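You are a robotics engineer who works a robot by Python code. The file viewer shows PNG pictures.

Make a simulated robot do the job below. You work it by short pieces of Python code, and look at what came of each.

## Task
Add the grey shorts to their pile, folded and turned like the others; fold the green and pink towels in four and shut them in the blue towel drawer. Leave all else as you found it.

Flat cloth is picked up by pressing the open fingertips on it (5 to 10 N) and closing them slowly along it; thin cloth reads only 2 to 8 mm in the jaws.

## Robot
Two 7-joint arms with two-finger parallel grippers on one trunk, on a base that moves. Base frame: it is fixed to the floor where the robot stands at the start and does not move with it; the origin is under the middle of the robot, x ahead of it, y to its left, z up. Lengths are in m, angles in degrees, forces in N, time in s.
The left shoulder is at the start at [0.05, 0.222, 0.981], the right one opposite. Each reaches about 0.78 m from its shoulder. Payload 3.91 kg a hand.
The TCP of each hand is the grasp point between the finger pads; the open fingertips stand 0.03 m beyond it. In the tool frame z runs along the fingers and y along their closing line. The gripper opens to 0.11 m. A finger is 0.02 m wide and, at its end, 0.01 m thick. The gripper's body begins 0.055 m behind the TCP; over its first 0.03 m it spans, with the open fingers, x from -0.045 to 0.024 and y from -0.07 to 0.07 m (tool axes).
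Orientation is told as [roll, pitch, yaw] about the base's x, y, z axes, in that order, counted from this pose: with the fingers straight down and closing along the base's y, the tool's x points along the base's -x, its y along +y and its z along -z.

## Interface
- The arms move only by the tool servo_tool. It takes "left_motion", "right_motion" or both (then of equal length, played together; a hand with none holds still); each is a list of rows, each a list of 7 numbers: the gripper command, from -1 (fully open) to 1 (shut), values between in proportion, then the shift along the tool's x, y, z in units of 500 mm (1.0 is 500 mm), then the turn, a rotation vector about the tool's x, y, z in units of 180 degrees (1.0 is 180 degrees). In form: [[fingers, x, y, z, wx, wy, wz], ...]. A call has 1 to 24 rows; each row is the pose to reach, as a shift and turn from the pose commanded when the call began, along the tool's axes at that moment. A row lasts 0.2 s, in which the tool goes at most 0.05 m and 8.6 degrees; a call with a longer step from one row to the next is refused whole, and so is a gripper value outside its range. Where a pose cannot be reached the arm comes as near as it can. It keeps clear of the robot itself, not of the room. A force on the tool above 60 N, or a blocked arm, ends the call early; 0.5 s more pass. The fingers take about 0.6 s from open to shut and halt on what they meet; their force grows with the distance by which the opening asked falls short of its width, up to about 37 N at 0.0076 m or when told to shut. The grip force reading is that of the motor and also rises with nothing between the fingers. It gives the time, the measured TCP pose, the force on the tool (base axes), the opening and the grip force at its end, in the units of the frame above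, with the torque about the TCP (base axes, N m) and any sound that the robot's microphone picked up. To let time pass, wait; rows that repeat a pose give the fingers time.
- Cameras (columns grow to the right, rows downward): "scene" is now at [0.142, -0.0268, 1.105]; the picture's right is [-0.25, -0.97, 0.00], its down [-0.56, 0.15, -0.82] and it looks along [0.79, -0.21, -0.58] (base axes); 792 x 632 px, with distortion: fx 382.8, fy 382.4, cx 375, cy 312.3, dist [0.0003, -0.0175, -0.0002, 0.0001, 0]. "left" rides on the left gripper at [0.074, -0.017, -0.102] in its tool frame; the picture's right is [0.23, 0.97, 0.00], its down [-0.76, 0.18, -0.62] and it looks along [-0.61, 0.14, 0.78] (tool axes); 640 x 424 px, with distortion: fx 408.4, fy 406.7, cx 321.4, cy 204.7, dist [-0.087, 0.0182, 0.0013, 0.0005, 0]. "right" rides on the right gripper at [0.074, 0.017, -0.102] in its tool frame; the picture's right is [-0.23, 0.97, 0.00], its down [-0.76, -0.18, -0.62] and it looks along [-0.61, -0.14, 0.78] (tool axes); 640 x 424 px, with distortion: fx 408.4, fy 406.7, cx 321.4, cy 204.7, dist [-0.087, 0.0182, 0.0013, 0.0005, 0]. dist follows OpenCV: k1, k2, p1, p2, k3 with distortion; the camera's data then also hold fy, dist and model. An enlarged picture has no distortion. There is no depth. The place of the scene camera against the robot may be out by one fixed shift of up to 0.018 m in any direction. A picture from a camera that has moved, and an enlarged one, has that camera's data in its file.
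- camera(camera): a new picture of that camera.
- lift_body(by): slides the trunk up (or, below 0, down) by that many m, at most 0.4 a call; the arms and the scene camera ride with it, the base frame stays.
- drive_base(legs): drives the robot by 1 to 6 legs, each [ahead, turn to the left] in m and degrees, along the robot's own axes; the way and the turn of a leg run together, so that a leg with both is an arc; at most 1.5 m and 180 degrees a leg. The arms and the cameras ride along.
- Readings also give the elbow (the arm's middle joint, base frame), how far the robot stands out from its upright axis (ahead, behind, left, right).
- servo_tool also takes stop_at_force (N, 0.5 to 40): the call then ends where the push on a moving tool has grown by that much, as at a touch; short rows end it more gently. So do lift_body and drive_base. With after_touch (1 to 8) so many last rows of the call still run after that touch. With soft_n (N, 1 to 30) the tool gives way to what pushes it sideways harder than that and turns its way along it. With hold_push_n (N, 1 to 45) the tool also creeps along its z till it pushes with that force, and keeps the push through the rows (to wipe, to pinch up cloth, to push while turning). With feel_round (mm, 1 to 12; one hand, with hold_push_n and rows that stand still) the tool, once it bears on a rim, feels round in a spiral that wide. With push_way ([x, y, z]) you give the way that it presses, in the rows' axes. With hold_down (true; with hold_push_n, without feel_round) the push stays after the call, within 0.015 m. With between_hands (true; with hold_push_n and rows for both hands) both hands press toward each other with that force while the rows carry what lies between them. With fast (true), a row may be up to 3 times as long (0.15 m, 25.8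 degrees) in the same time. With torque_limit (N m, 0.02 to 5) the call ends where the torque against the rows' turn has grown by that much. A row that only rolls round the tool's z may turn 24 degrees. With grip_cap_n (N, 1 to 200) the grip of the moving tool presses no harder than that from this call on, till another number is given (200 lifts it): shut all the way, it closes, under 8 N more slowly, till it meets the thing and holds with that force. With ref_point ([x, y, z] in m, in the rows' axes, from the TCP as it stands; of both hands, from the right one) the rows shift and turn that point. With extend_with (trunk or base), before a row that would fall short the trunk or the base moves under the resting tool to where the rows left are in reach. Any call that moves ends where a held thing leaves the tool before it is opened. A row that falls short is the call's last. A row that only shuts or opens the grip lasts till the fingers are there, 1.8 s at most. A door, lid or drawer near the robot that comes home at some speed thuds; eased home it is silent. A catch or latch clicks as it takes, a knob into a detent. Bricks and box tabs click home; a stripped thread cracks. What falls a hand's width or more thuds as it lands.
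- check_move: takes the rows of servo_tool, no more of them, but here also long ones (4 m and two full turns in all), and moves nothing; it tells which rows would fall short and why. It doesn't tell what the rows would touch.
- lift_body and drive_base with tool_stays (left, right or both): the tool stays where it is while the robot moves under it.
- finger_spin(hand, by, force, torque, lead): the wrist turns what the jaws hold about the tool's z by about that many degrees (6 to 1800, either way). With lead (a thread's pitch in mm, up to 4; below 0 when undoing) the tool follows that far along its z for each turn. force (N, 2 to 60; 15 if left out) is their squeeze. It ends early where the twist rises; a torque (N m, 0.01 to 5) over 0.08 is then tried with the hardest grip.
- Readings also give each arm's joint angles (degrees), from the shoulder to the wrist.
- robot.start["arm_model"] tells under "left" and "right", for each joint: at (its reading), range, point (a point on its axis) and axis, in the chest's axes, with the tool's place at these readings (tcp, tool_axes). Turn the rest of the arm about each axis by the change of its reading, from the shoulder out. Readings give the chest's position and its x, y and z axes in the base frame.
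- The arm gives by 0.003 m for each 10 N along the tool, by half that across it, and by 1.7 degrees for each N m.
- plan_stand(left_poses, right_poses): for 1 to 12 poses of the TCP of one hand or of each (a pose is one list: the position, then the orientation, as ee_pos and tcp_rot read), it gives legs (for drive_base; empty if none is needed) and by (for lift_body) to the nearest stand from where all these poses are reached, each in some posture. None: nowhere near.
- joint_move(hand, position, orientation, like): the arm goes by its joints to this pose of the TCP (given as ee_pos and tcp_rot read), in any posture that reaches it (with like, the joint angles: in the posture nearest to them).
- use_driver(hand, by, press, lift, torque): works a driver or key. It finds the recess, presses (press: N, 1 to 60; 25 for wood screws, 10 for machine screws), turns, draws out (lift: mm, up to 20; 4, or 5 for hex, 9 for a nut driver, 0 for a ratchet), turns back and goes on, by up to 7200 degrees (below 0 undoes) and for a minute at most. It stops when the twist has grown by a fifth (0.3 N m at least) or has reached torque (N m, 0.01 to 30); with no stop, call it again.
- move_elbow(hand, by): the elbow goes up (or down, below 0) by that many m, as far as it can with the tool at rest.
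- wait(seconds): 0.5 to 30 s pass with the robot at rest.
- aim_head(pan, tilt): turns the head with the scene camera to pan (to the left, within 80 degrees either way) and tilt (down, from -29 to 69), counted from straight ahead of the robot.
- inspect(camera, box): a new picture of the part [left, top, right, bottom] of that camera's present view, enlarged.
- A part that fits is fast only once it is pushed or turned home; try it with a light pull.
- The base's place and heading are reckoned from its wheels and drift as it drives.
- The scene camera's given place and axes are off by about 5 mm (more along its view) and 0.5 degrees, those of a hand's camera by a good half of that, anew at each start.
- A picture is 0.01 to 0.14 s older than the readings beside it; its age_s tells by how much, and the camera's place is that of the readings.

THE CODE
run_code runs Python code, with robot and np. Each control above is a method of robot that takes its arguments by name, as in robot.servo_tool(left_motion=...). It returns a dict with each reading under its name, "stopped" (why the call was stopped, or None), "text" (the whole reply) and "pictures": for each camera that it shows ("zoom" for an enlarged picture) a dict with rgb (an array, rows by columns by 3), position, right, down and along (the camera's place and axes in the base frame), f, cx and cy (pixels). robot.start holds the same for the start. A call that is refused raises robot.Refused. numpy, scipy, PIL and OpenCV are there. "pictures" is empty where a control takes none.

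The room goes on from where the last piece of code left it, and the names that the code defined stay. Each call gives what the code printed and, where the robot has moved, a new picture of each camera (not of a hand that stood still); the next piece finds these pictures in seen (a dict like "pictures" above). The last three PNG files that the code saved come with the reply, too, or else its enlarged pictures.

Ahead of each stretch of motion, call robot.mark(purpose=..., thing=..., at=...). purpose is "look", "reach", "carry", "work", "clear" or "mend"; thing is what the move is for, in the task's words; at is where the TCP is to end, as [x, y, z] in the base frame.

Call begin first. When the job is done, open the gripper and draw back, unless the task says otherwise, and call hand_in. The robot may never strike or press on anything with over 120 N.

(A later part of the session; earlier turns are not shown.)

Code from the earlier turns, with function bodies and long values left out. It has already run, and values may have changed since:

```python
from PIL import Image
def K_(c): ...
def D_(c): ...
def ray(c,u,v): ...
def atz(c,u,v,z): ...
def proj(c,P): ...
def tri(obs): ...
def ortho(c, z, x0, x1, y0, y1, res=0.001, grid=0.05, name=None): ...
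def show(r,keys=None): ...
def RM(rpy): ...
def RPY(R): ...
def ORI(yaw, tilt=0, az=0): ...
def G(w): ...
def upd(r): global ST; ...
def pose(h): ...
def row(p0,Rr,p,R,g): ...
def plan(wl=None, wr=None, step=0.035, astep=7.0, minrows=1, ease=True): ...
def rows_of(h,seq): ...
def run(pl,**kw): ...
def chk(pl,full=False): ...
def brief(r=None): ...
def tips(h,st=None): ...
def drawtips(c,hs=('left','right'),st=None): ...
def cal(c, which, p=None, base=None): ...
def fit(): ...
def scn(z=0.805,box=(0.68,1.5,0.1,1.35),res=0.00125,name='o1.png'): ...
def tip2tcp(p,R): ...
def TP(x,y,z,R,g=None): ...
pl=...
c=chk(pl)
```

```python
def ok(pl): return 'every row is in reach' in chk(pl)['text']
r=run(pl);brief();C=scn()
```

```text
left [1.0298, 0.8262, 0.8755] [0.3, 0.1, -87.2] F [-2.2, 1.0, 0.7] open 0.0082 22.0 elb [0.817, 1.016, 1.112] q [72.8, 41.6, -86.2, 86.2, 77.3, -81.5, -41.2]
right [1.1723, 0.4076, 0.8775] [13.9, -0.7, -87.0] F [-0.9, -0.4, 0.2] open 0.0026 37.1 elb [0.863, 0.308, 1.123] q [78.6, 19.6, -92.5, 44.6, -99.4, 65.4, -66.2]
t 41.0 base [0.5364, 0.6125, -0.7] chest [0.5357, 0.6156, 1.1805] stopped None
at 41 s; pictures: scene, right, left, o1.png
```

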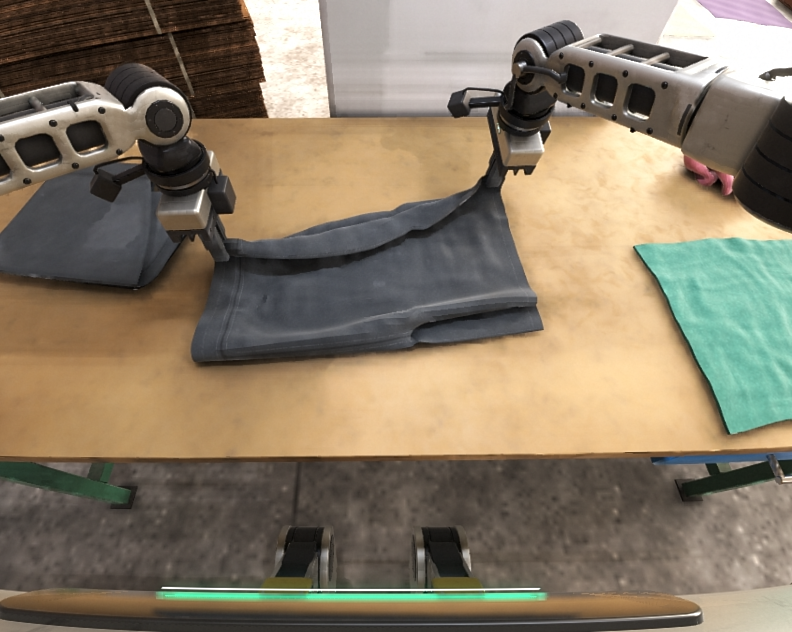

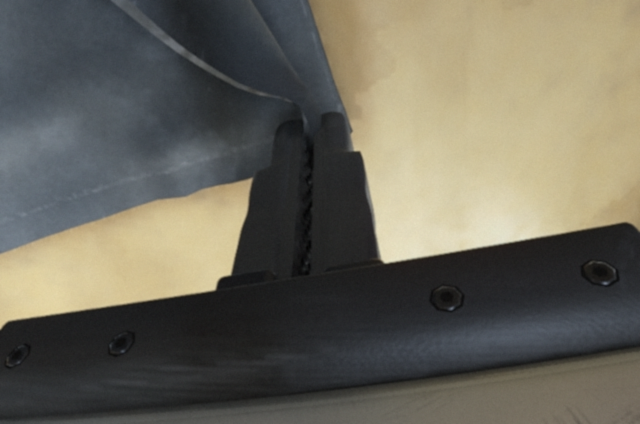

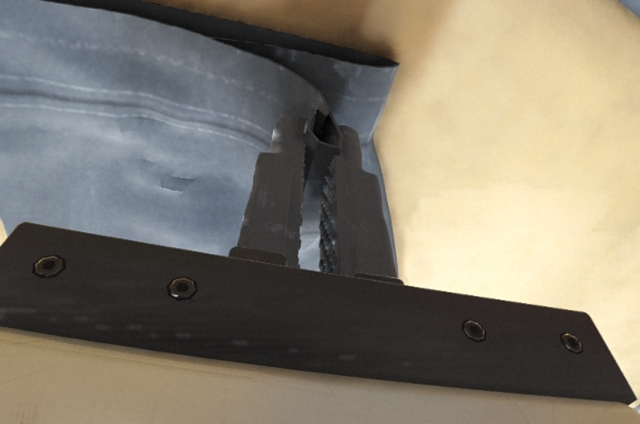

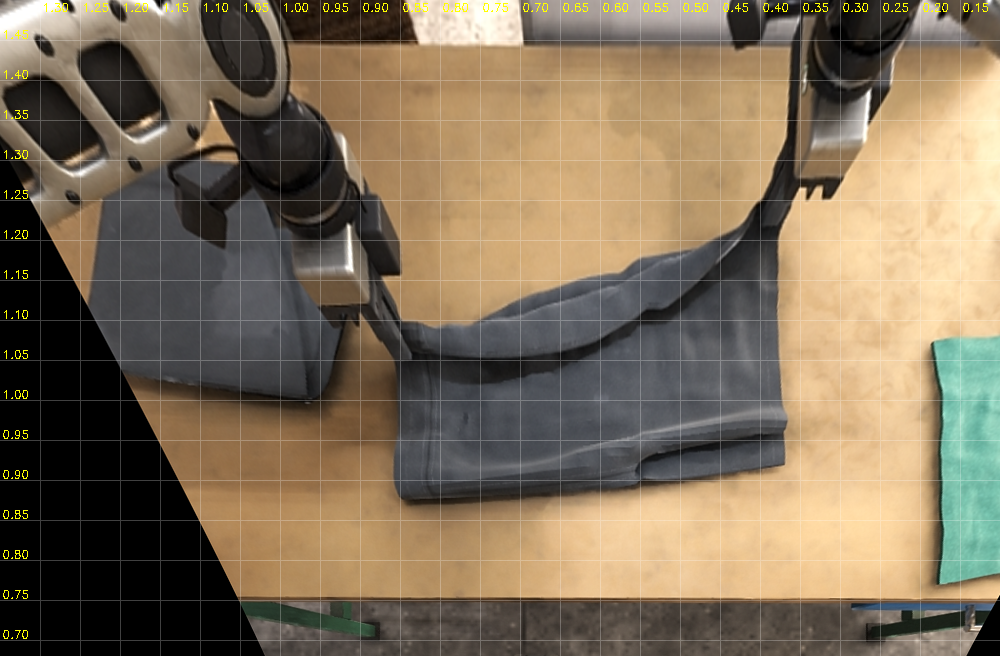

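```python
def zoom(box,name,cam='scene'):
    b=robot.camera(camera=cam)['pictures'][cam]
    z=robot.inspect(camera=cam,box=list(box))['pictures']['zoom'];Image.fromarray(z['rgb']).save(name);return cal(z,cam,None,b)
Z1=zoom([380,230,560,370],'z1.png');Z2=zoom([180,200,400,375],'z2.png');Z3=zoom([370,150,540,285],'z3.png')
```

```text
at 41 s; pictures: z1.png, z2.png, z3.png
```

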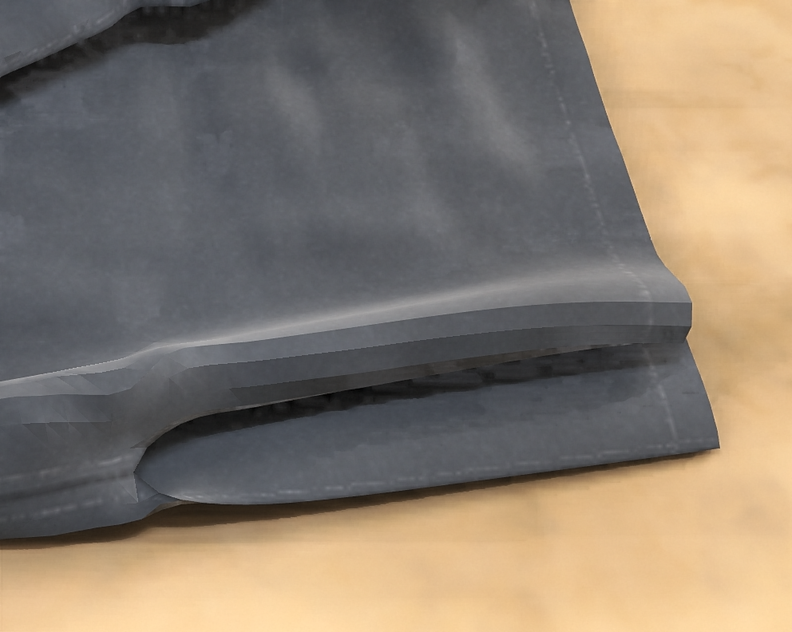

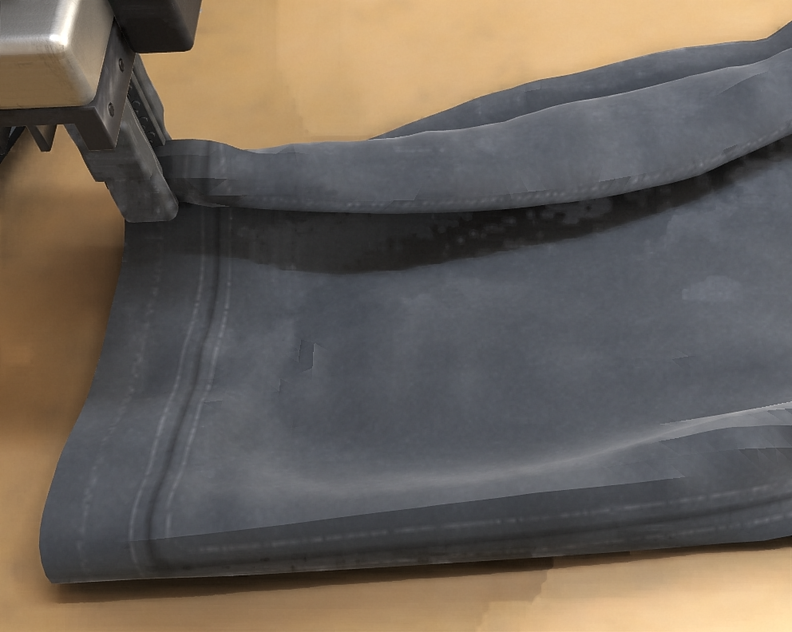

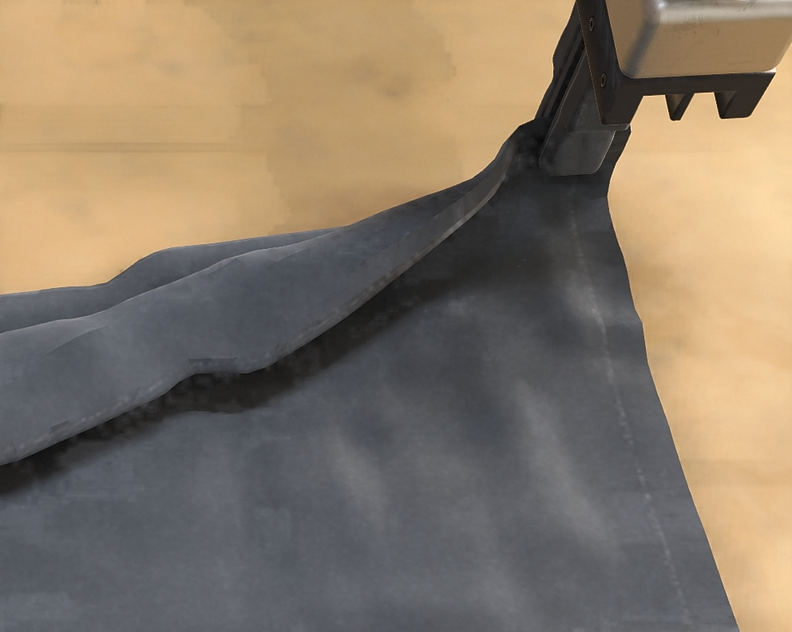

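```python
robot.mark(purpose="mend", thing="grey shorts: free the rolled inner edge of the top leg", at=[1.045,0.402,1.115])
pl=plan([TP(1.012,0.826,0.90,ORI(-87,-18),1),TP(0.968,0.826,0.945,ORI(-87,-35),1)],
        [TP(1.135,0.405,0.99,ORI(-87,0),1),TP(1.04,0.402,1.085,ORI(-87,-16),1)],step=0.03)
if ok(pl):
    r=run(pl);brief()
```

```text
11 rows; every row is in reach
left [0.9862, 0.8256, 0.9695] [-35.3, 1.6, -87.2] F [-4.6, 0.3, 1.3] open 0.0085 22.7 elb [0.852, 0.976, 1.161] q [85.9, 32.4, -94.1, 67.0, 110.7, -111.3, -48.4]
right [1.0484, 0.4014, 1.1136] [-15.8, 0.9, -87.0] F [-1.1, 1.6, -0.9] open 0.0026 36.9 elb [0.845, 0.272, 1.255] q [106.3, 26.9, -97.7, 58.7, -68.9, 110.8, -60.2]
t 43.8 base [0.5364, 0.6125, -0.7] chest [0.5358, 0.6155, 1.1806] stopped None
at 44 s; pictures: scene, right, left
```

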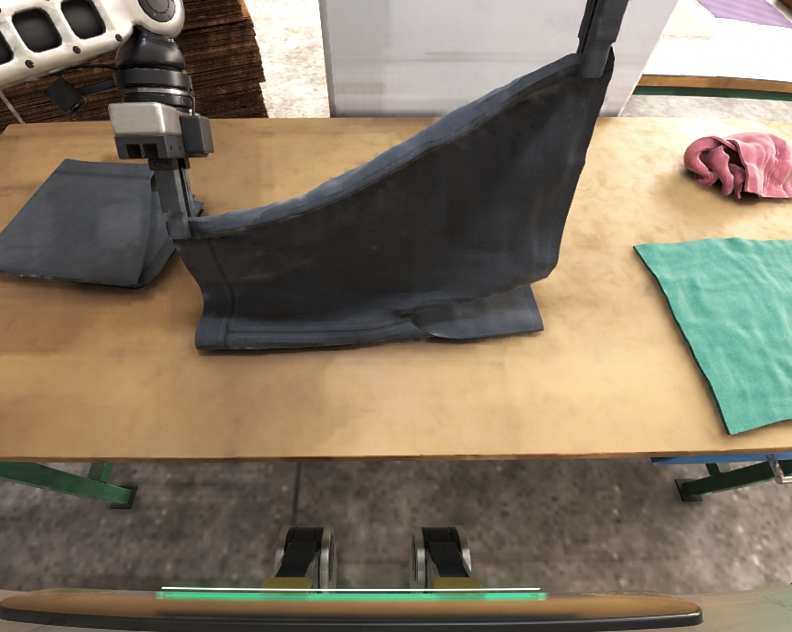

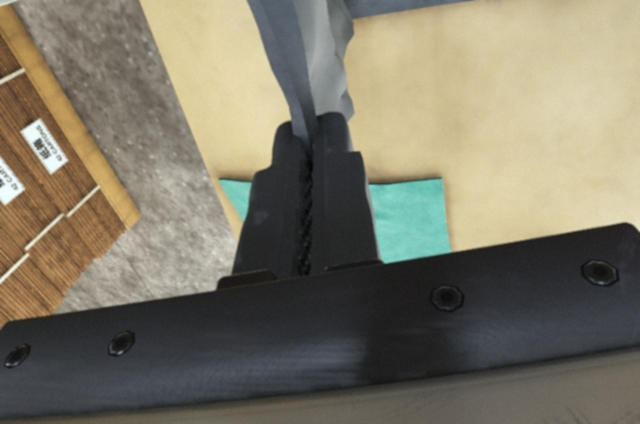

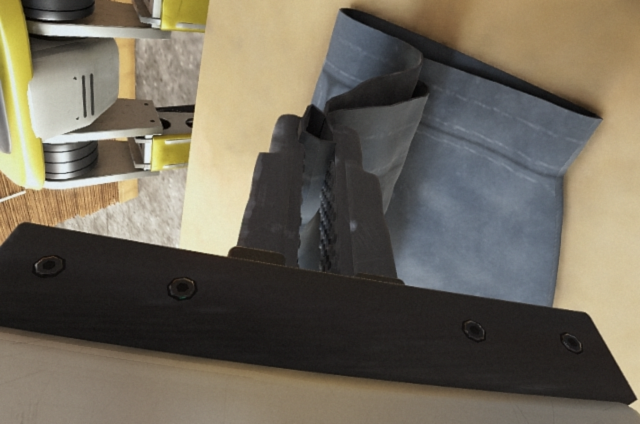

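```python
Z1=zoom([400,220,600,370],'z1.png');C=scn()
for z in(0.81,0.83,0.85): print(atz(C,548,279,z))
print(atz(C,543,329,0.803),atz(C,413,322,0.81),atz(C,197,348,0.805))
Lc=cal(robot.camera(camera='left')['pictures']['left'],'left')
print(atz(Lc,602,118,0.806),atz(Lc,342,9,0.806))
Z2=zoom([200,0,480,140],'z2.png','right')
```

```text
[1.0037 0.3436 0.81  ]
[0.9887 0.3551 0.83  ]
[0.9736 0.3665 0.85  ]
[0.9212 0.369  0.803 ] [0.931 0.552 0.81 ] [0.8965 0.8486 0.805 ]
[1.0578 0.8512 0.806 ] [0.8855 0.8408 0.806 ]
at 45 s; pictures: z1.png, o1.png, z2.png
```

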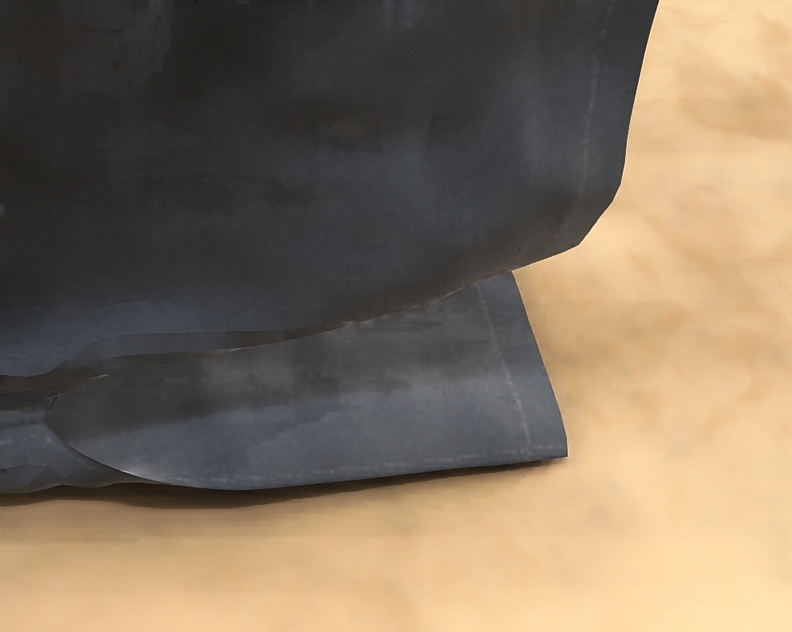

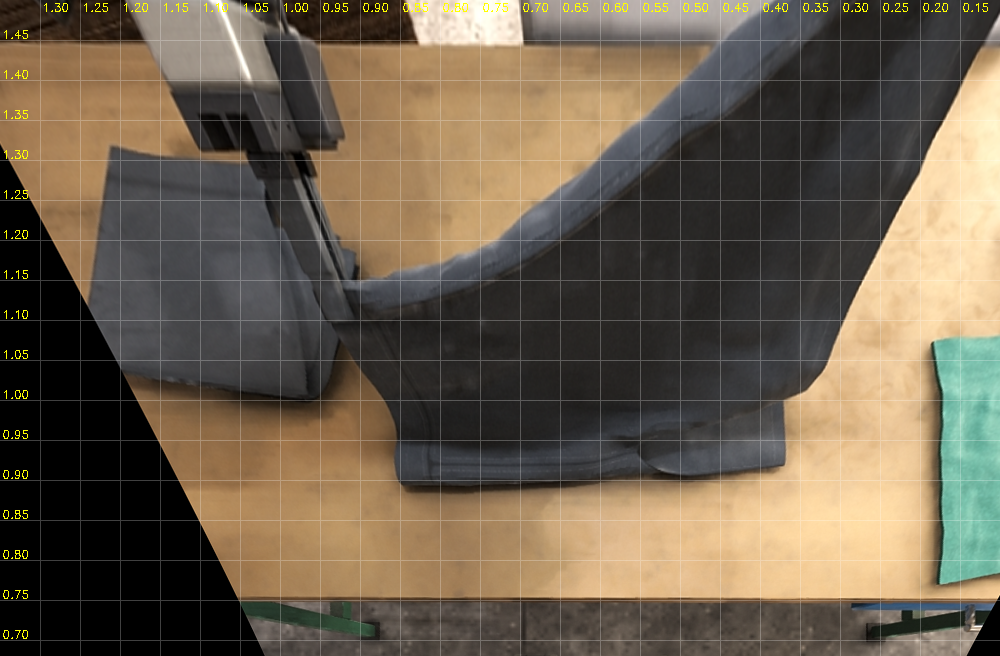

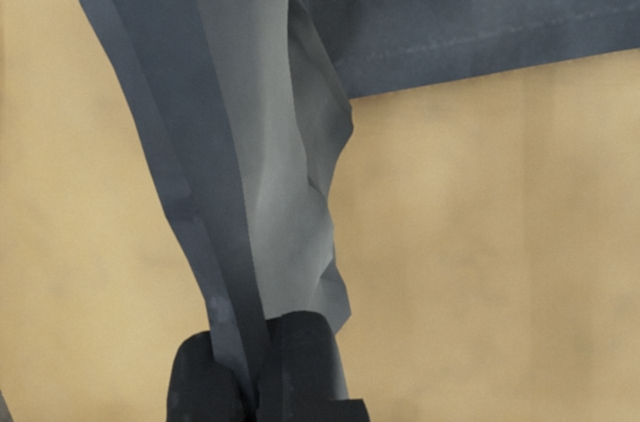

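```python
robot.mark(purpose="work", thing="fold the grey shorts leg on leg", at=[1.02,0.403,1.08])
pl=plan([TP(0.925,0.826,0.96,ORI(-87,-25),1),TP(0.90,0.826,0.962,ORI(-87,-20),1),TP(0.91,0.826,0.955,ORI(-87,-22),1),TP(0.945,0.826,0.94,ORI(-87,-30),1)],
        [TP(0.96,0.404,1.10,ORI(-87,-12),1),TP(0.915,0.405,1.092,ORI(-87,-10),1),TP(0.935,0.406,1.072,ORI(-87,-12),1),TP(1.005,0.407,1.053,ORI(-87,-16),1)],step=0.02)
if ok(pl):
    r=run(pl);brief();Z1=zoom([400,220,600,370],'z1.png')
```

```text
13 rows; every row is in reach
left [0.9595, 0.8258, 0.9656] [-30.0, 1.4, -87.5] F [-5.0, 0.9, 1.2] open 0.0083 22.5 elb [0.833, 1.007, 1.171] q [88.0, 39.4, -96.6, 81.8, 110.3, -103.8, -42.7]
right [1.0132, 0.4076, 1.0816] [-16.0, 0.7, -87.2] F [-1.7, 0.3, -1.8] open 0.0026 37.6 elb [0.8281, 0.244, 1.262] q [109.4, 32.9, -106.3, 74.5, -63.0, 101.8, -53.4]
t 48.0 base [0.5364, 0.6125, -0.7] chest [0.5358, 0.6155, 1.1814] stopped None
at 48 s; pictures: scene, right, left, z1.png
```

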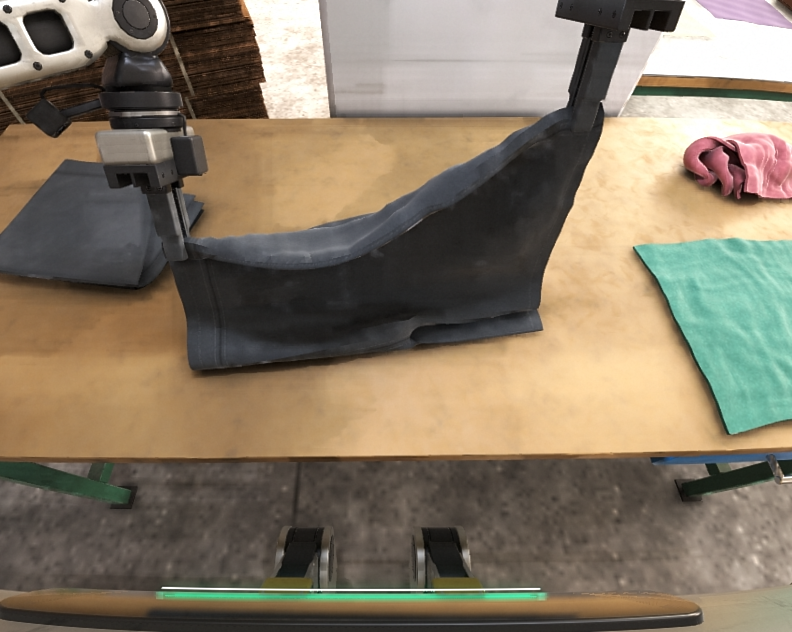

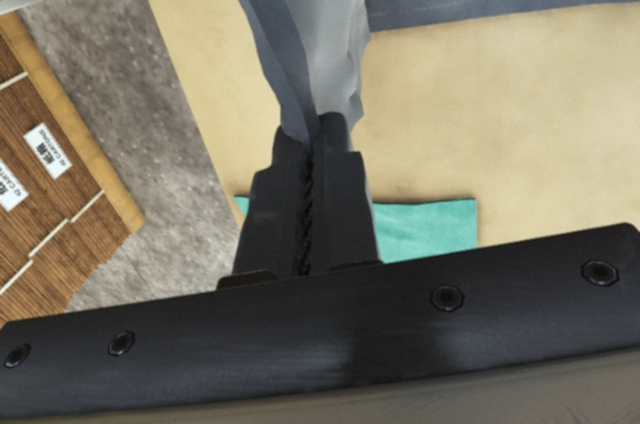

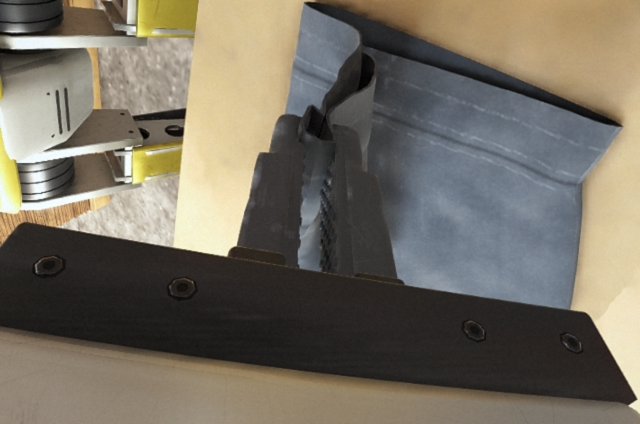

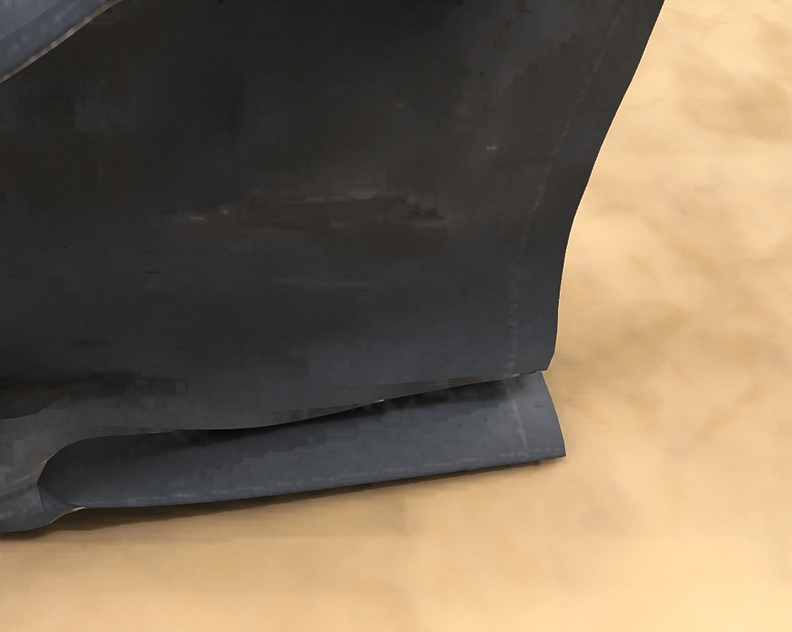

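```python
robot.mark(purpose="work", thing="fold the grey shorts leg on leg", at=[1.186,0.407,0.858])
pl=plan([TP(0.985,0.826,0.915,ORI(-87,-32),1),TP(1.018,0.826,0.875,ORI(-87,-32),1),TP(1.038,0.826,0.835,ORI(-87,-28),1)],
        [TP(1.08,0.407,1.018,ORI(-87,-10),1),TP(1.152,0.407,0.94,ORI(-87,2),1),TP(1.19,0.407,0.835,ORI(-87,12),1)],step=0.025)
if ok(pl):
    r=run(pl);brief();Z1=zoom([400,220,600,370],'z1.png');C=scn()
```

```text
13 rows; every row is in reach
left [1.0525, 0.8264, 0.862] [-27.8, 1.5, -87.3] F [-4.1, 1.9, 2.7] open 0.0083 22.8 elb [0.874, 0.894, 1.114] q [77.2, 15.5, -99.4, 32.7, 102.5, -99.3, -69.2]
right [1.183, 0.4069, 0.8638] [11.9, -0.6, -87.2] F [-0.2, -0.6, -0.2] open 0.0026 37.3 elb [0.873, 0.348, 1.13] q [81.1, 11.4, -107.7, 29.1, -80.8, 61.6, -75.1]
t 51.5 base [0.5364, 0.6125, -0.7] chest [0.5356, 0.6156, 1.1818] stopped None
at 52 s; pictures: scene, right, left, z1.png, o1.png
```

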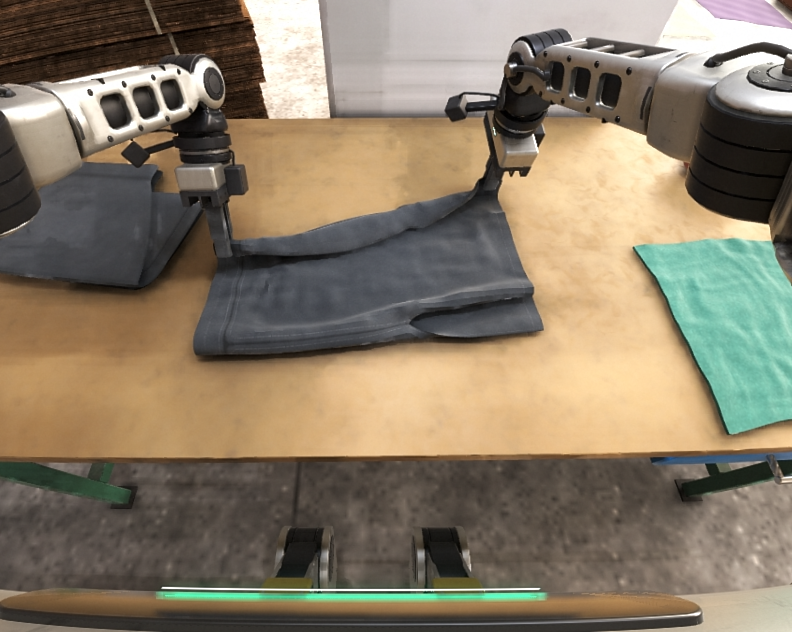

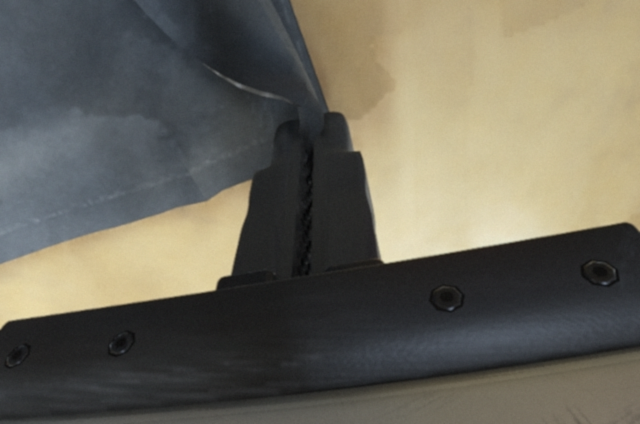

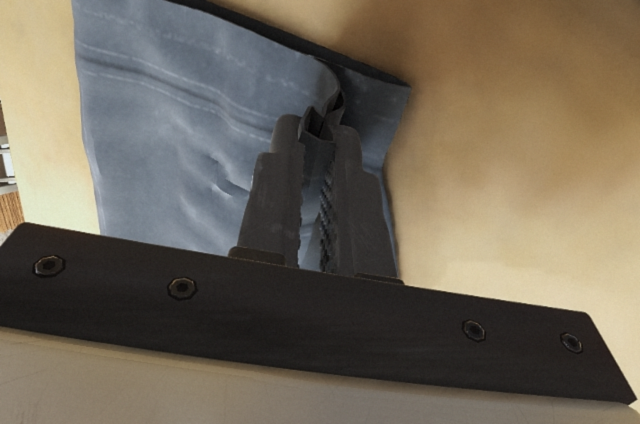

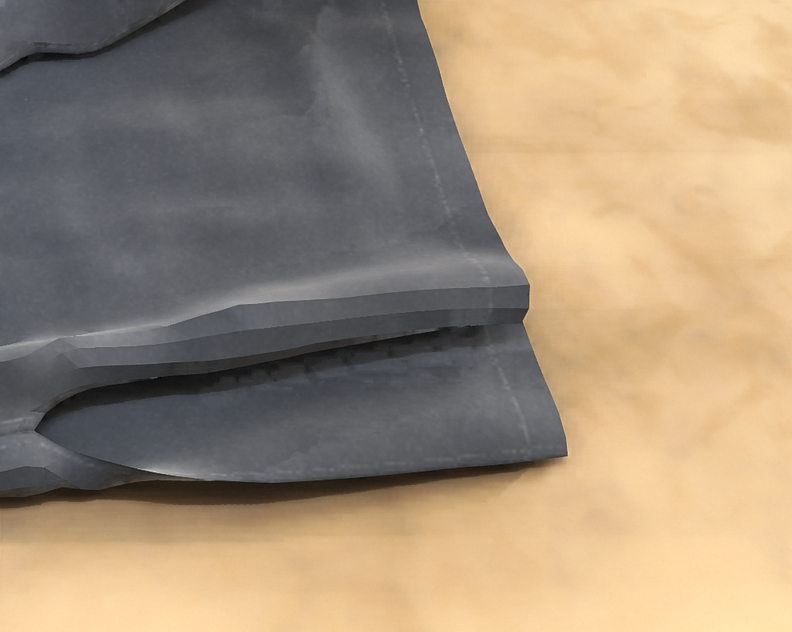

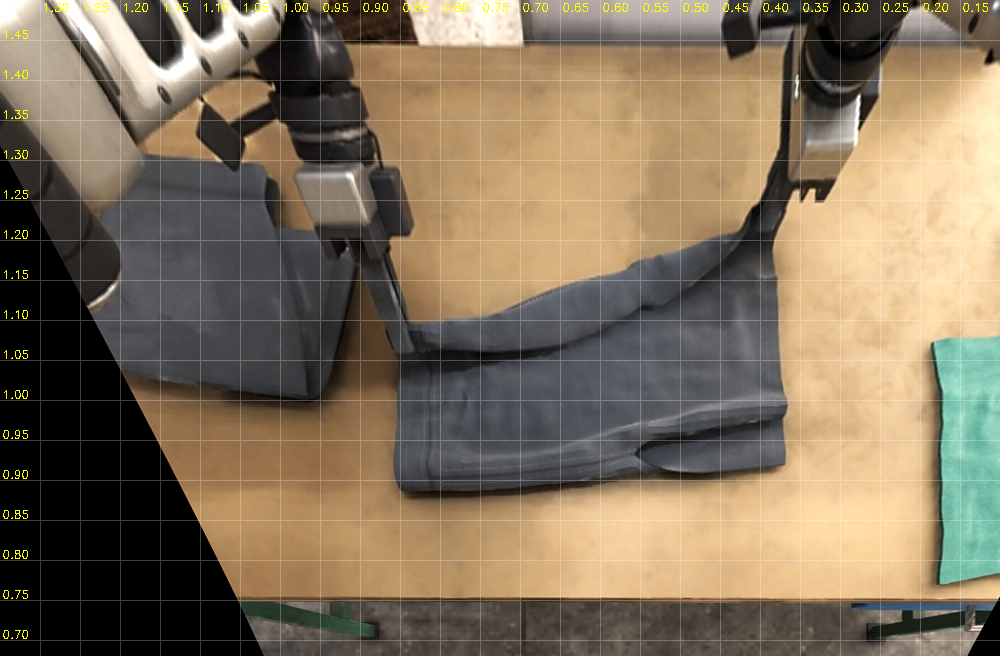

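```python
robot.mark(purpose="mend", thing="grey shorts: lay the top leg again without the rolled edge", at=[0.99,0.407,1.055])
pl=plan([TP(1.0,0.826,0.89,ORI(-87,-28),1),TP(0.93,0.826,0.955,ORI(-87,-20),1),TP(0.875,0.826,0.968,ORI(-87,-12),1),TP(0.89,0.826,0.955,ORI(-87,-16),1),TP(0.925,0.826,0.94,ORI(-87,-24),1)],
        [TP(1.12,0.407,0.96,ORI(-87,2),1),TP(0.99,0.406,1.07,ORI(-87,-8),1),TP(0.885,0.405,1.085,ORI(-87,-4),1),TP(0.915,0.406,1.052,ORI(-87,-8),1),TP(0.985,0.407,1.025,ORI(-87,-14),1)],step=0.03)
if ok(pl):
    r=run(pl);brief();Z1=zoom([400,220,600,370],'z1.png')
```

```text
20 rows; every row is in reach
left [0.9364, 0.8259, 0.9674] [-24.2, 1.1, -87.5] F [-4.4, -0.3, 1.2] open 0.0083 22.2 elb [0.815, 1.031, 1.178] q [89.6, 45.3, -97.1, 94.3, 107.6, -98.4, -37.2]
right [0.9926, 0.4063, 1.0545] [-14.0, 1.0, -87.2] F [-2.0, 0.6, -0.7] open 0.0026 37.1 elb [0.816, 0.223, 1.257] q [109.2, 37.6, -108.3, 84.7, -64.5, 95.4, -49.7]
t 56.1 base [0.5364, 0.6125, -0.7] chest [0.5357, 0.6155, 1.1817] stopped None
at 56 s; pictures: scene, right, left, z1.png
```

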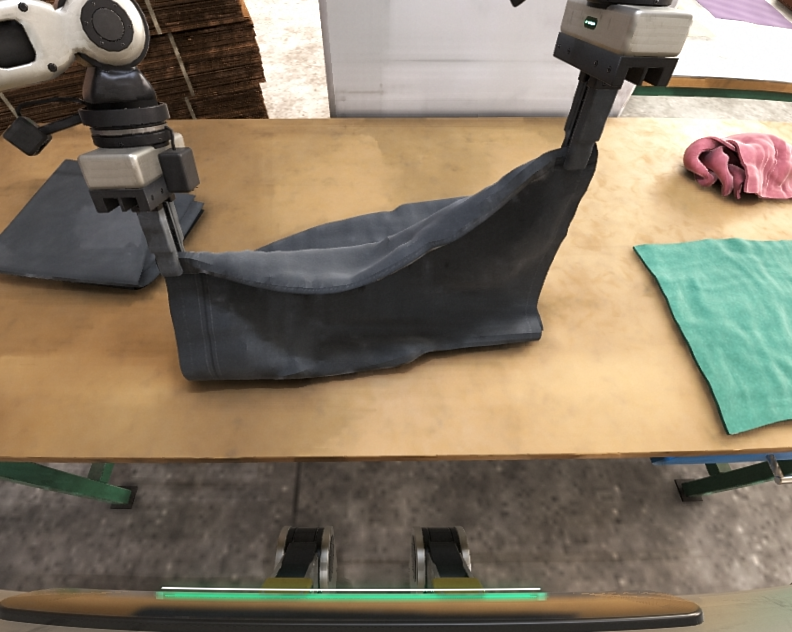

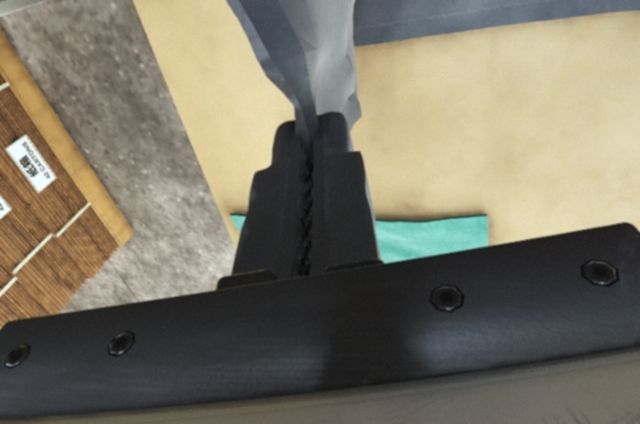

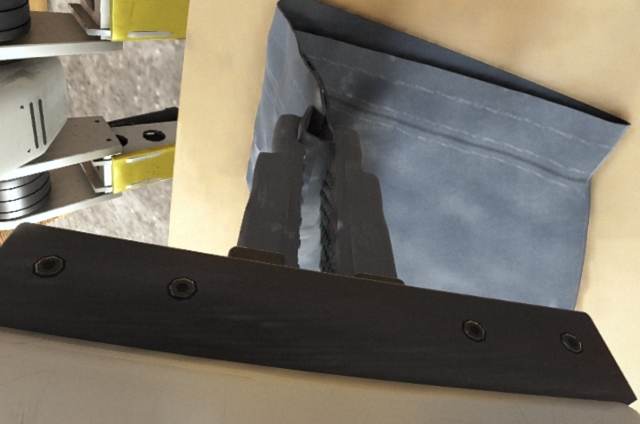

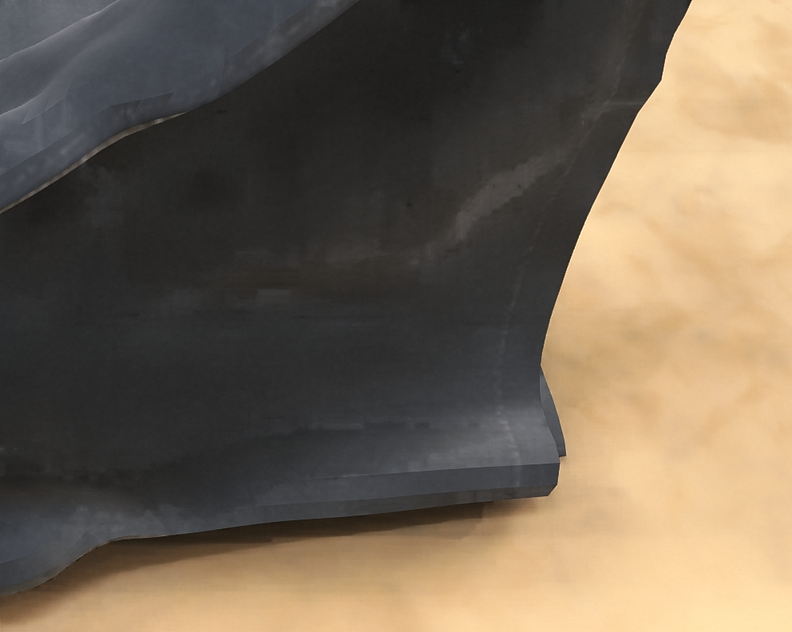

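```python
robot.mark(purpose="work", thing="fold the grey shorts leg on leg", at=[1.165,0.407,0.858])
pl=plan([TP(0.975,0.826,0.905,ORI(-87,-28),1),TP(1.008,0.826,0.865,ORI(-87,-30),1),TP(1.024,0.826,0.828,ORI(-87,-28),1)],
        [TP(1.075,0.407,0.972,ORI(-87,-10),1),TP(1.14,0.407,0.893,ORI(-87,0),1),TP(1.168,0.407,0.826,ORI(-87,6),1)],step=0.025)
if ok(pl):
    r=run(pl);brief();Z1=zoom([400,220,600,370],'z1.png');C=scn()
```

```text
12 rows; every row is in reach
left [1.0385, 0.8269, 0.8548] [-27.7, 1.7, -87.2] F [-4.8, 0.7, 2.5] open 0.0083 22.7 elb [0.868, 0.916, 1.113] q [77.1, 20.0, -99.8, 41.9, 102.9, -97.2, -64.5]
right [1.1645, 0.4078, 0.8554] [5.9, -0.6, -86.8] F [-0.9, -0.1, 0.0] open 0.0026 37.3 elb [0.873, 0.355, 1.126] q [80.5, 10.1, -108.5, 26.7, -78.0, 67.1, -77.4]
t 59.3 base [0.5364, 0.6125, -0.7] chest [0.5356, 0.6156, 1.1809] stopped None
at 59 s; pictures: scene, right, left, z1.png, o1.png
```

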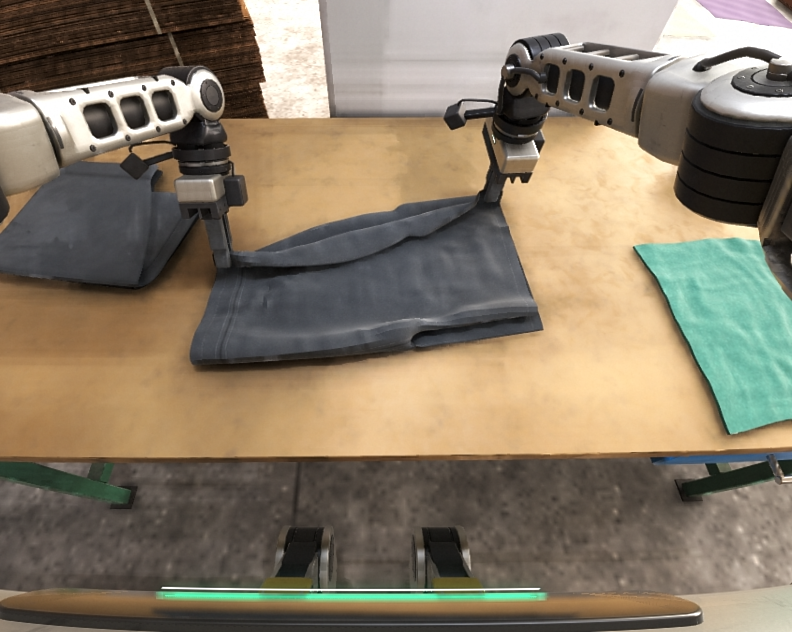

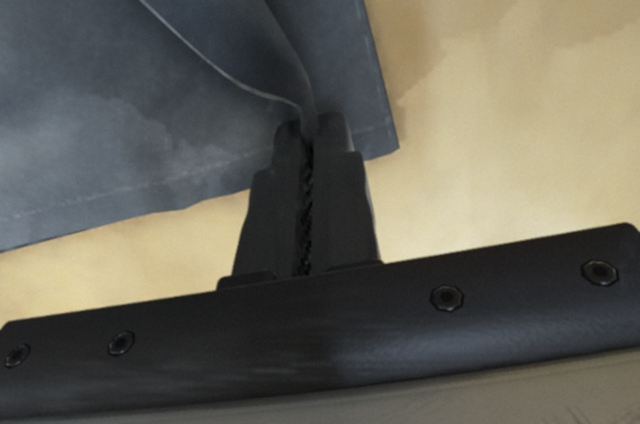

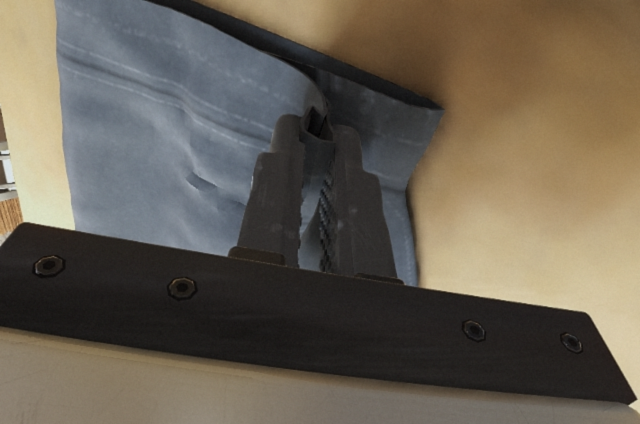

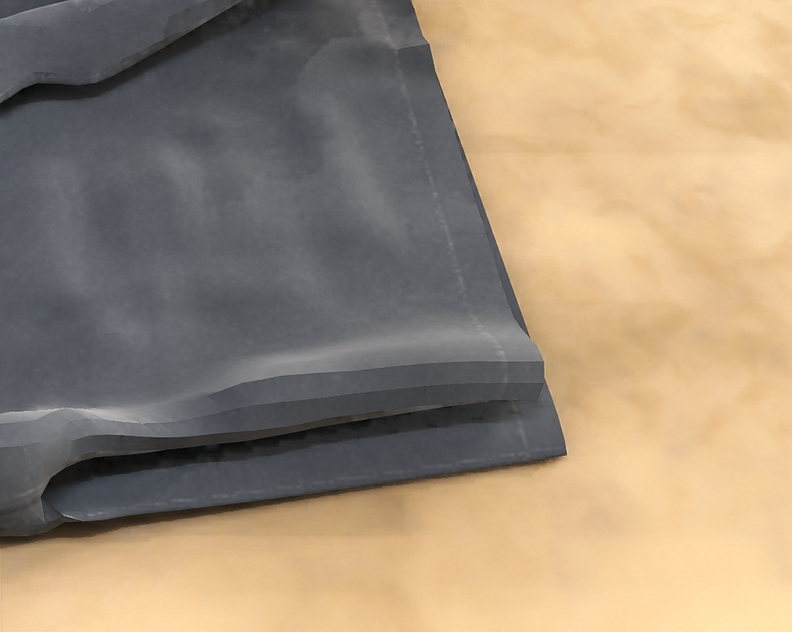

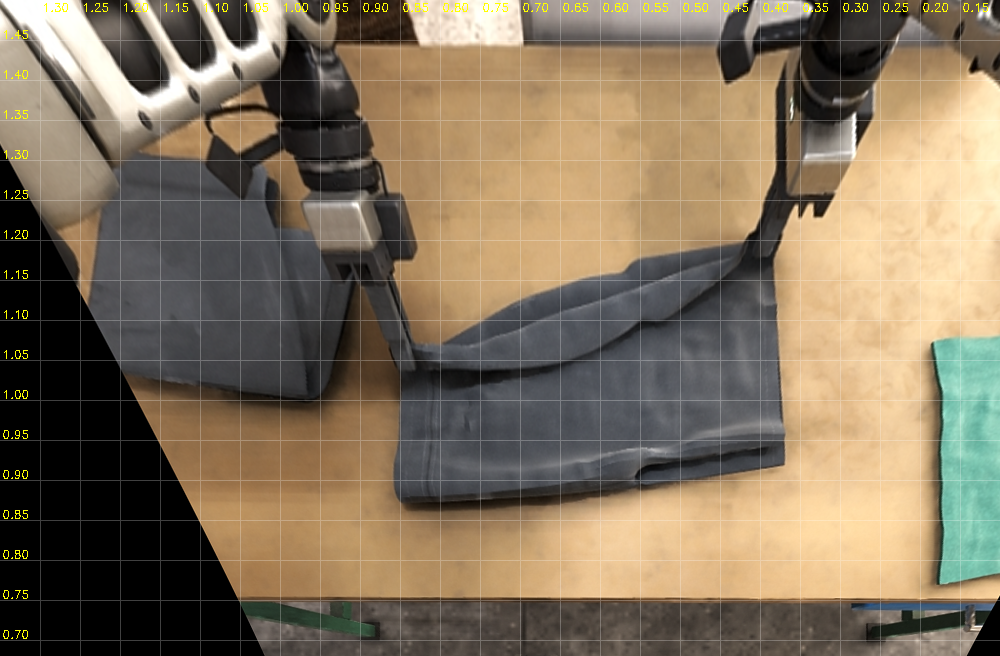

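```python
robot.mark(purpose="clear", thing="grey shorts", at=[1.21,0.407,0.90])
pl=plan([TP(1.036,0.826,0.828,ORI(-87,-20),G(0.03)),TP(1.055,0.826,0.823,ORI(-87,-10),G(0.032)),TP(1.088,0.826,0.822,ORI(-87,0),G(0.032)),TP(1.10,0.82,0.86,ORI(-87,0),G(0.032))],
        [TP(1.18,0.407,0.824,ORI(-87,10),G(0.028)),TP(1.20,0.407,0.823,ORI(-87,16),G(0.03)),TP(1.23,0.407,0.825,ORI(-87,24),G(0.03)),TP(1.235,0.41,0.865,ORI(-87,24),G(0.03))],step=0.012)
if ok(pl):
    r=run(pl);brief();C=scn()
```

```text
10 rows; every row is in reach
left [1.1007, 0.8203, 0.8904] [-0.5, -0.4, -87.0] F [-1.0, 1.0, 0.5] open 0.0304 0.1 elb [0.859, 0.96, 1.152] q [84.3, 28.8, -101.1, 61.5, 92.8, -75.6, -53.5]
right [1.2231, 0.4088, 0.8927] [23.9, -1.0, -87.2] F [0.6, -0.8, 0.9] open 0.0286 0.1 elb [0.874, 0.346, 1.141] q [83.3, 11.9, -109.2, 30.6, -83.8, 51.2, -72.2]
t 61.9 base [0.5364, 0.6125, -0.7] chest [0.5358, 0.6156, 1.1824] stopped None
at 62 s; pictures: scene, right, left, o1.png
```

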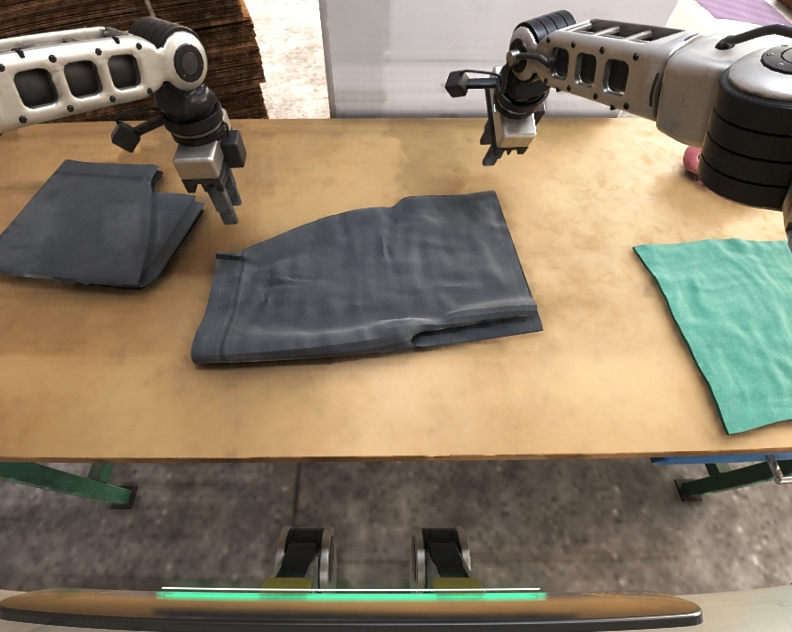

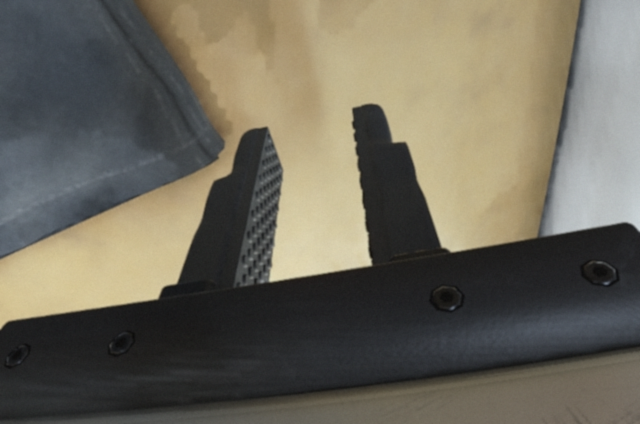

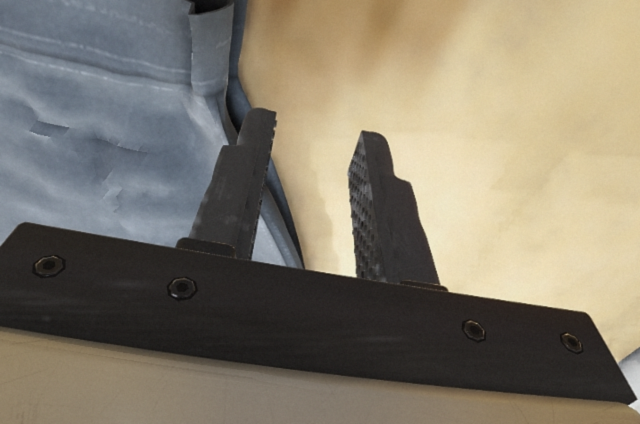

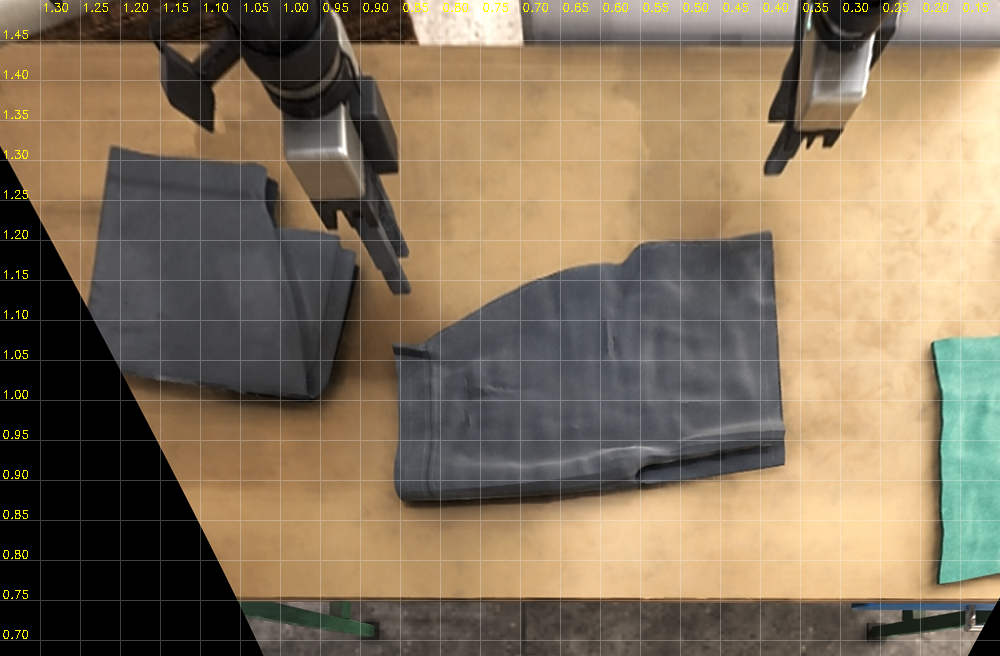

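```python
robot.mark(purpose="reach", thing="grey shorts (both ends of the cross fold line)", at=[1.13,0.596,0.865])
r=upd(robot.drive_base(legs=[[0,15]]));brief();C=scn()
```

```text
left [1.0305, 0.9568, 0.8905] [0.1, -0.3, -72.3] F [-1.1, 0.5, 0.2] open 0.0304 0.0 elb [0.76, 1.032, 1.152] q [84.3, 29.2, -101.1, 62.2, 92.3, -75.2, -53.0]
right [1.2533, 0.5892, 0.8924] [23.9, -1.0, -72.5] F [0.6, -1.2, 1.1] open 0.0286 0.0 elb [0.932, 0.44, 1.141] q [83.2, 11.9, -109.2, 30.5, -83.8, 51.2, -72.2]
t 63.2 base [0.5328, 0.6176, 13.9] chest [0.5359, 0.6151, 1.1824] stopped None
at 63 s; pictures: scene, right, left, o1.png
```

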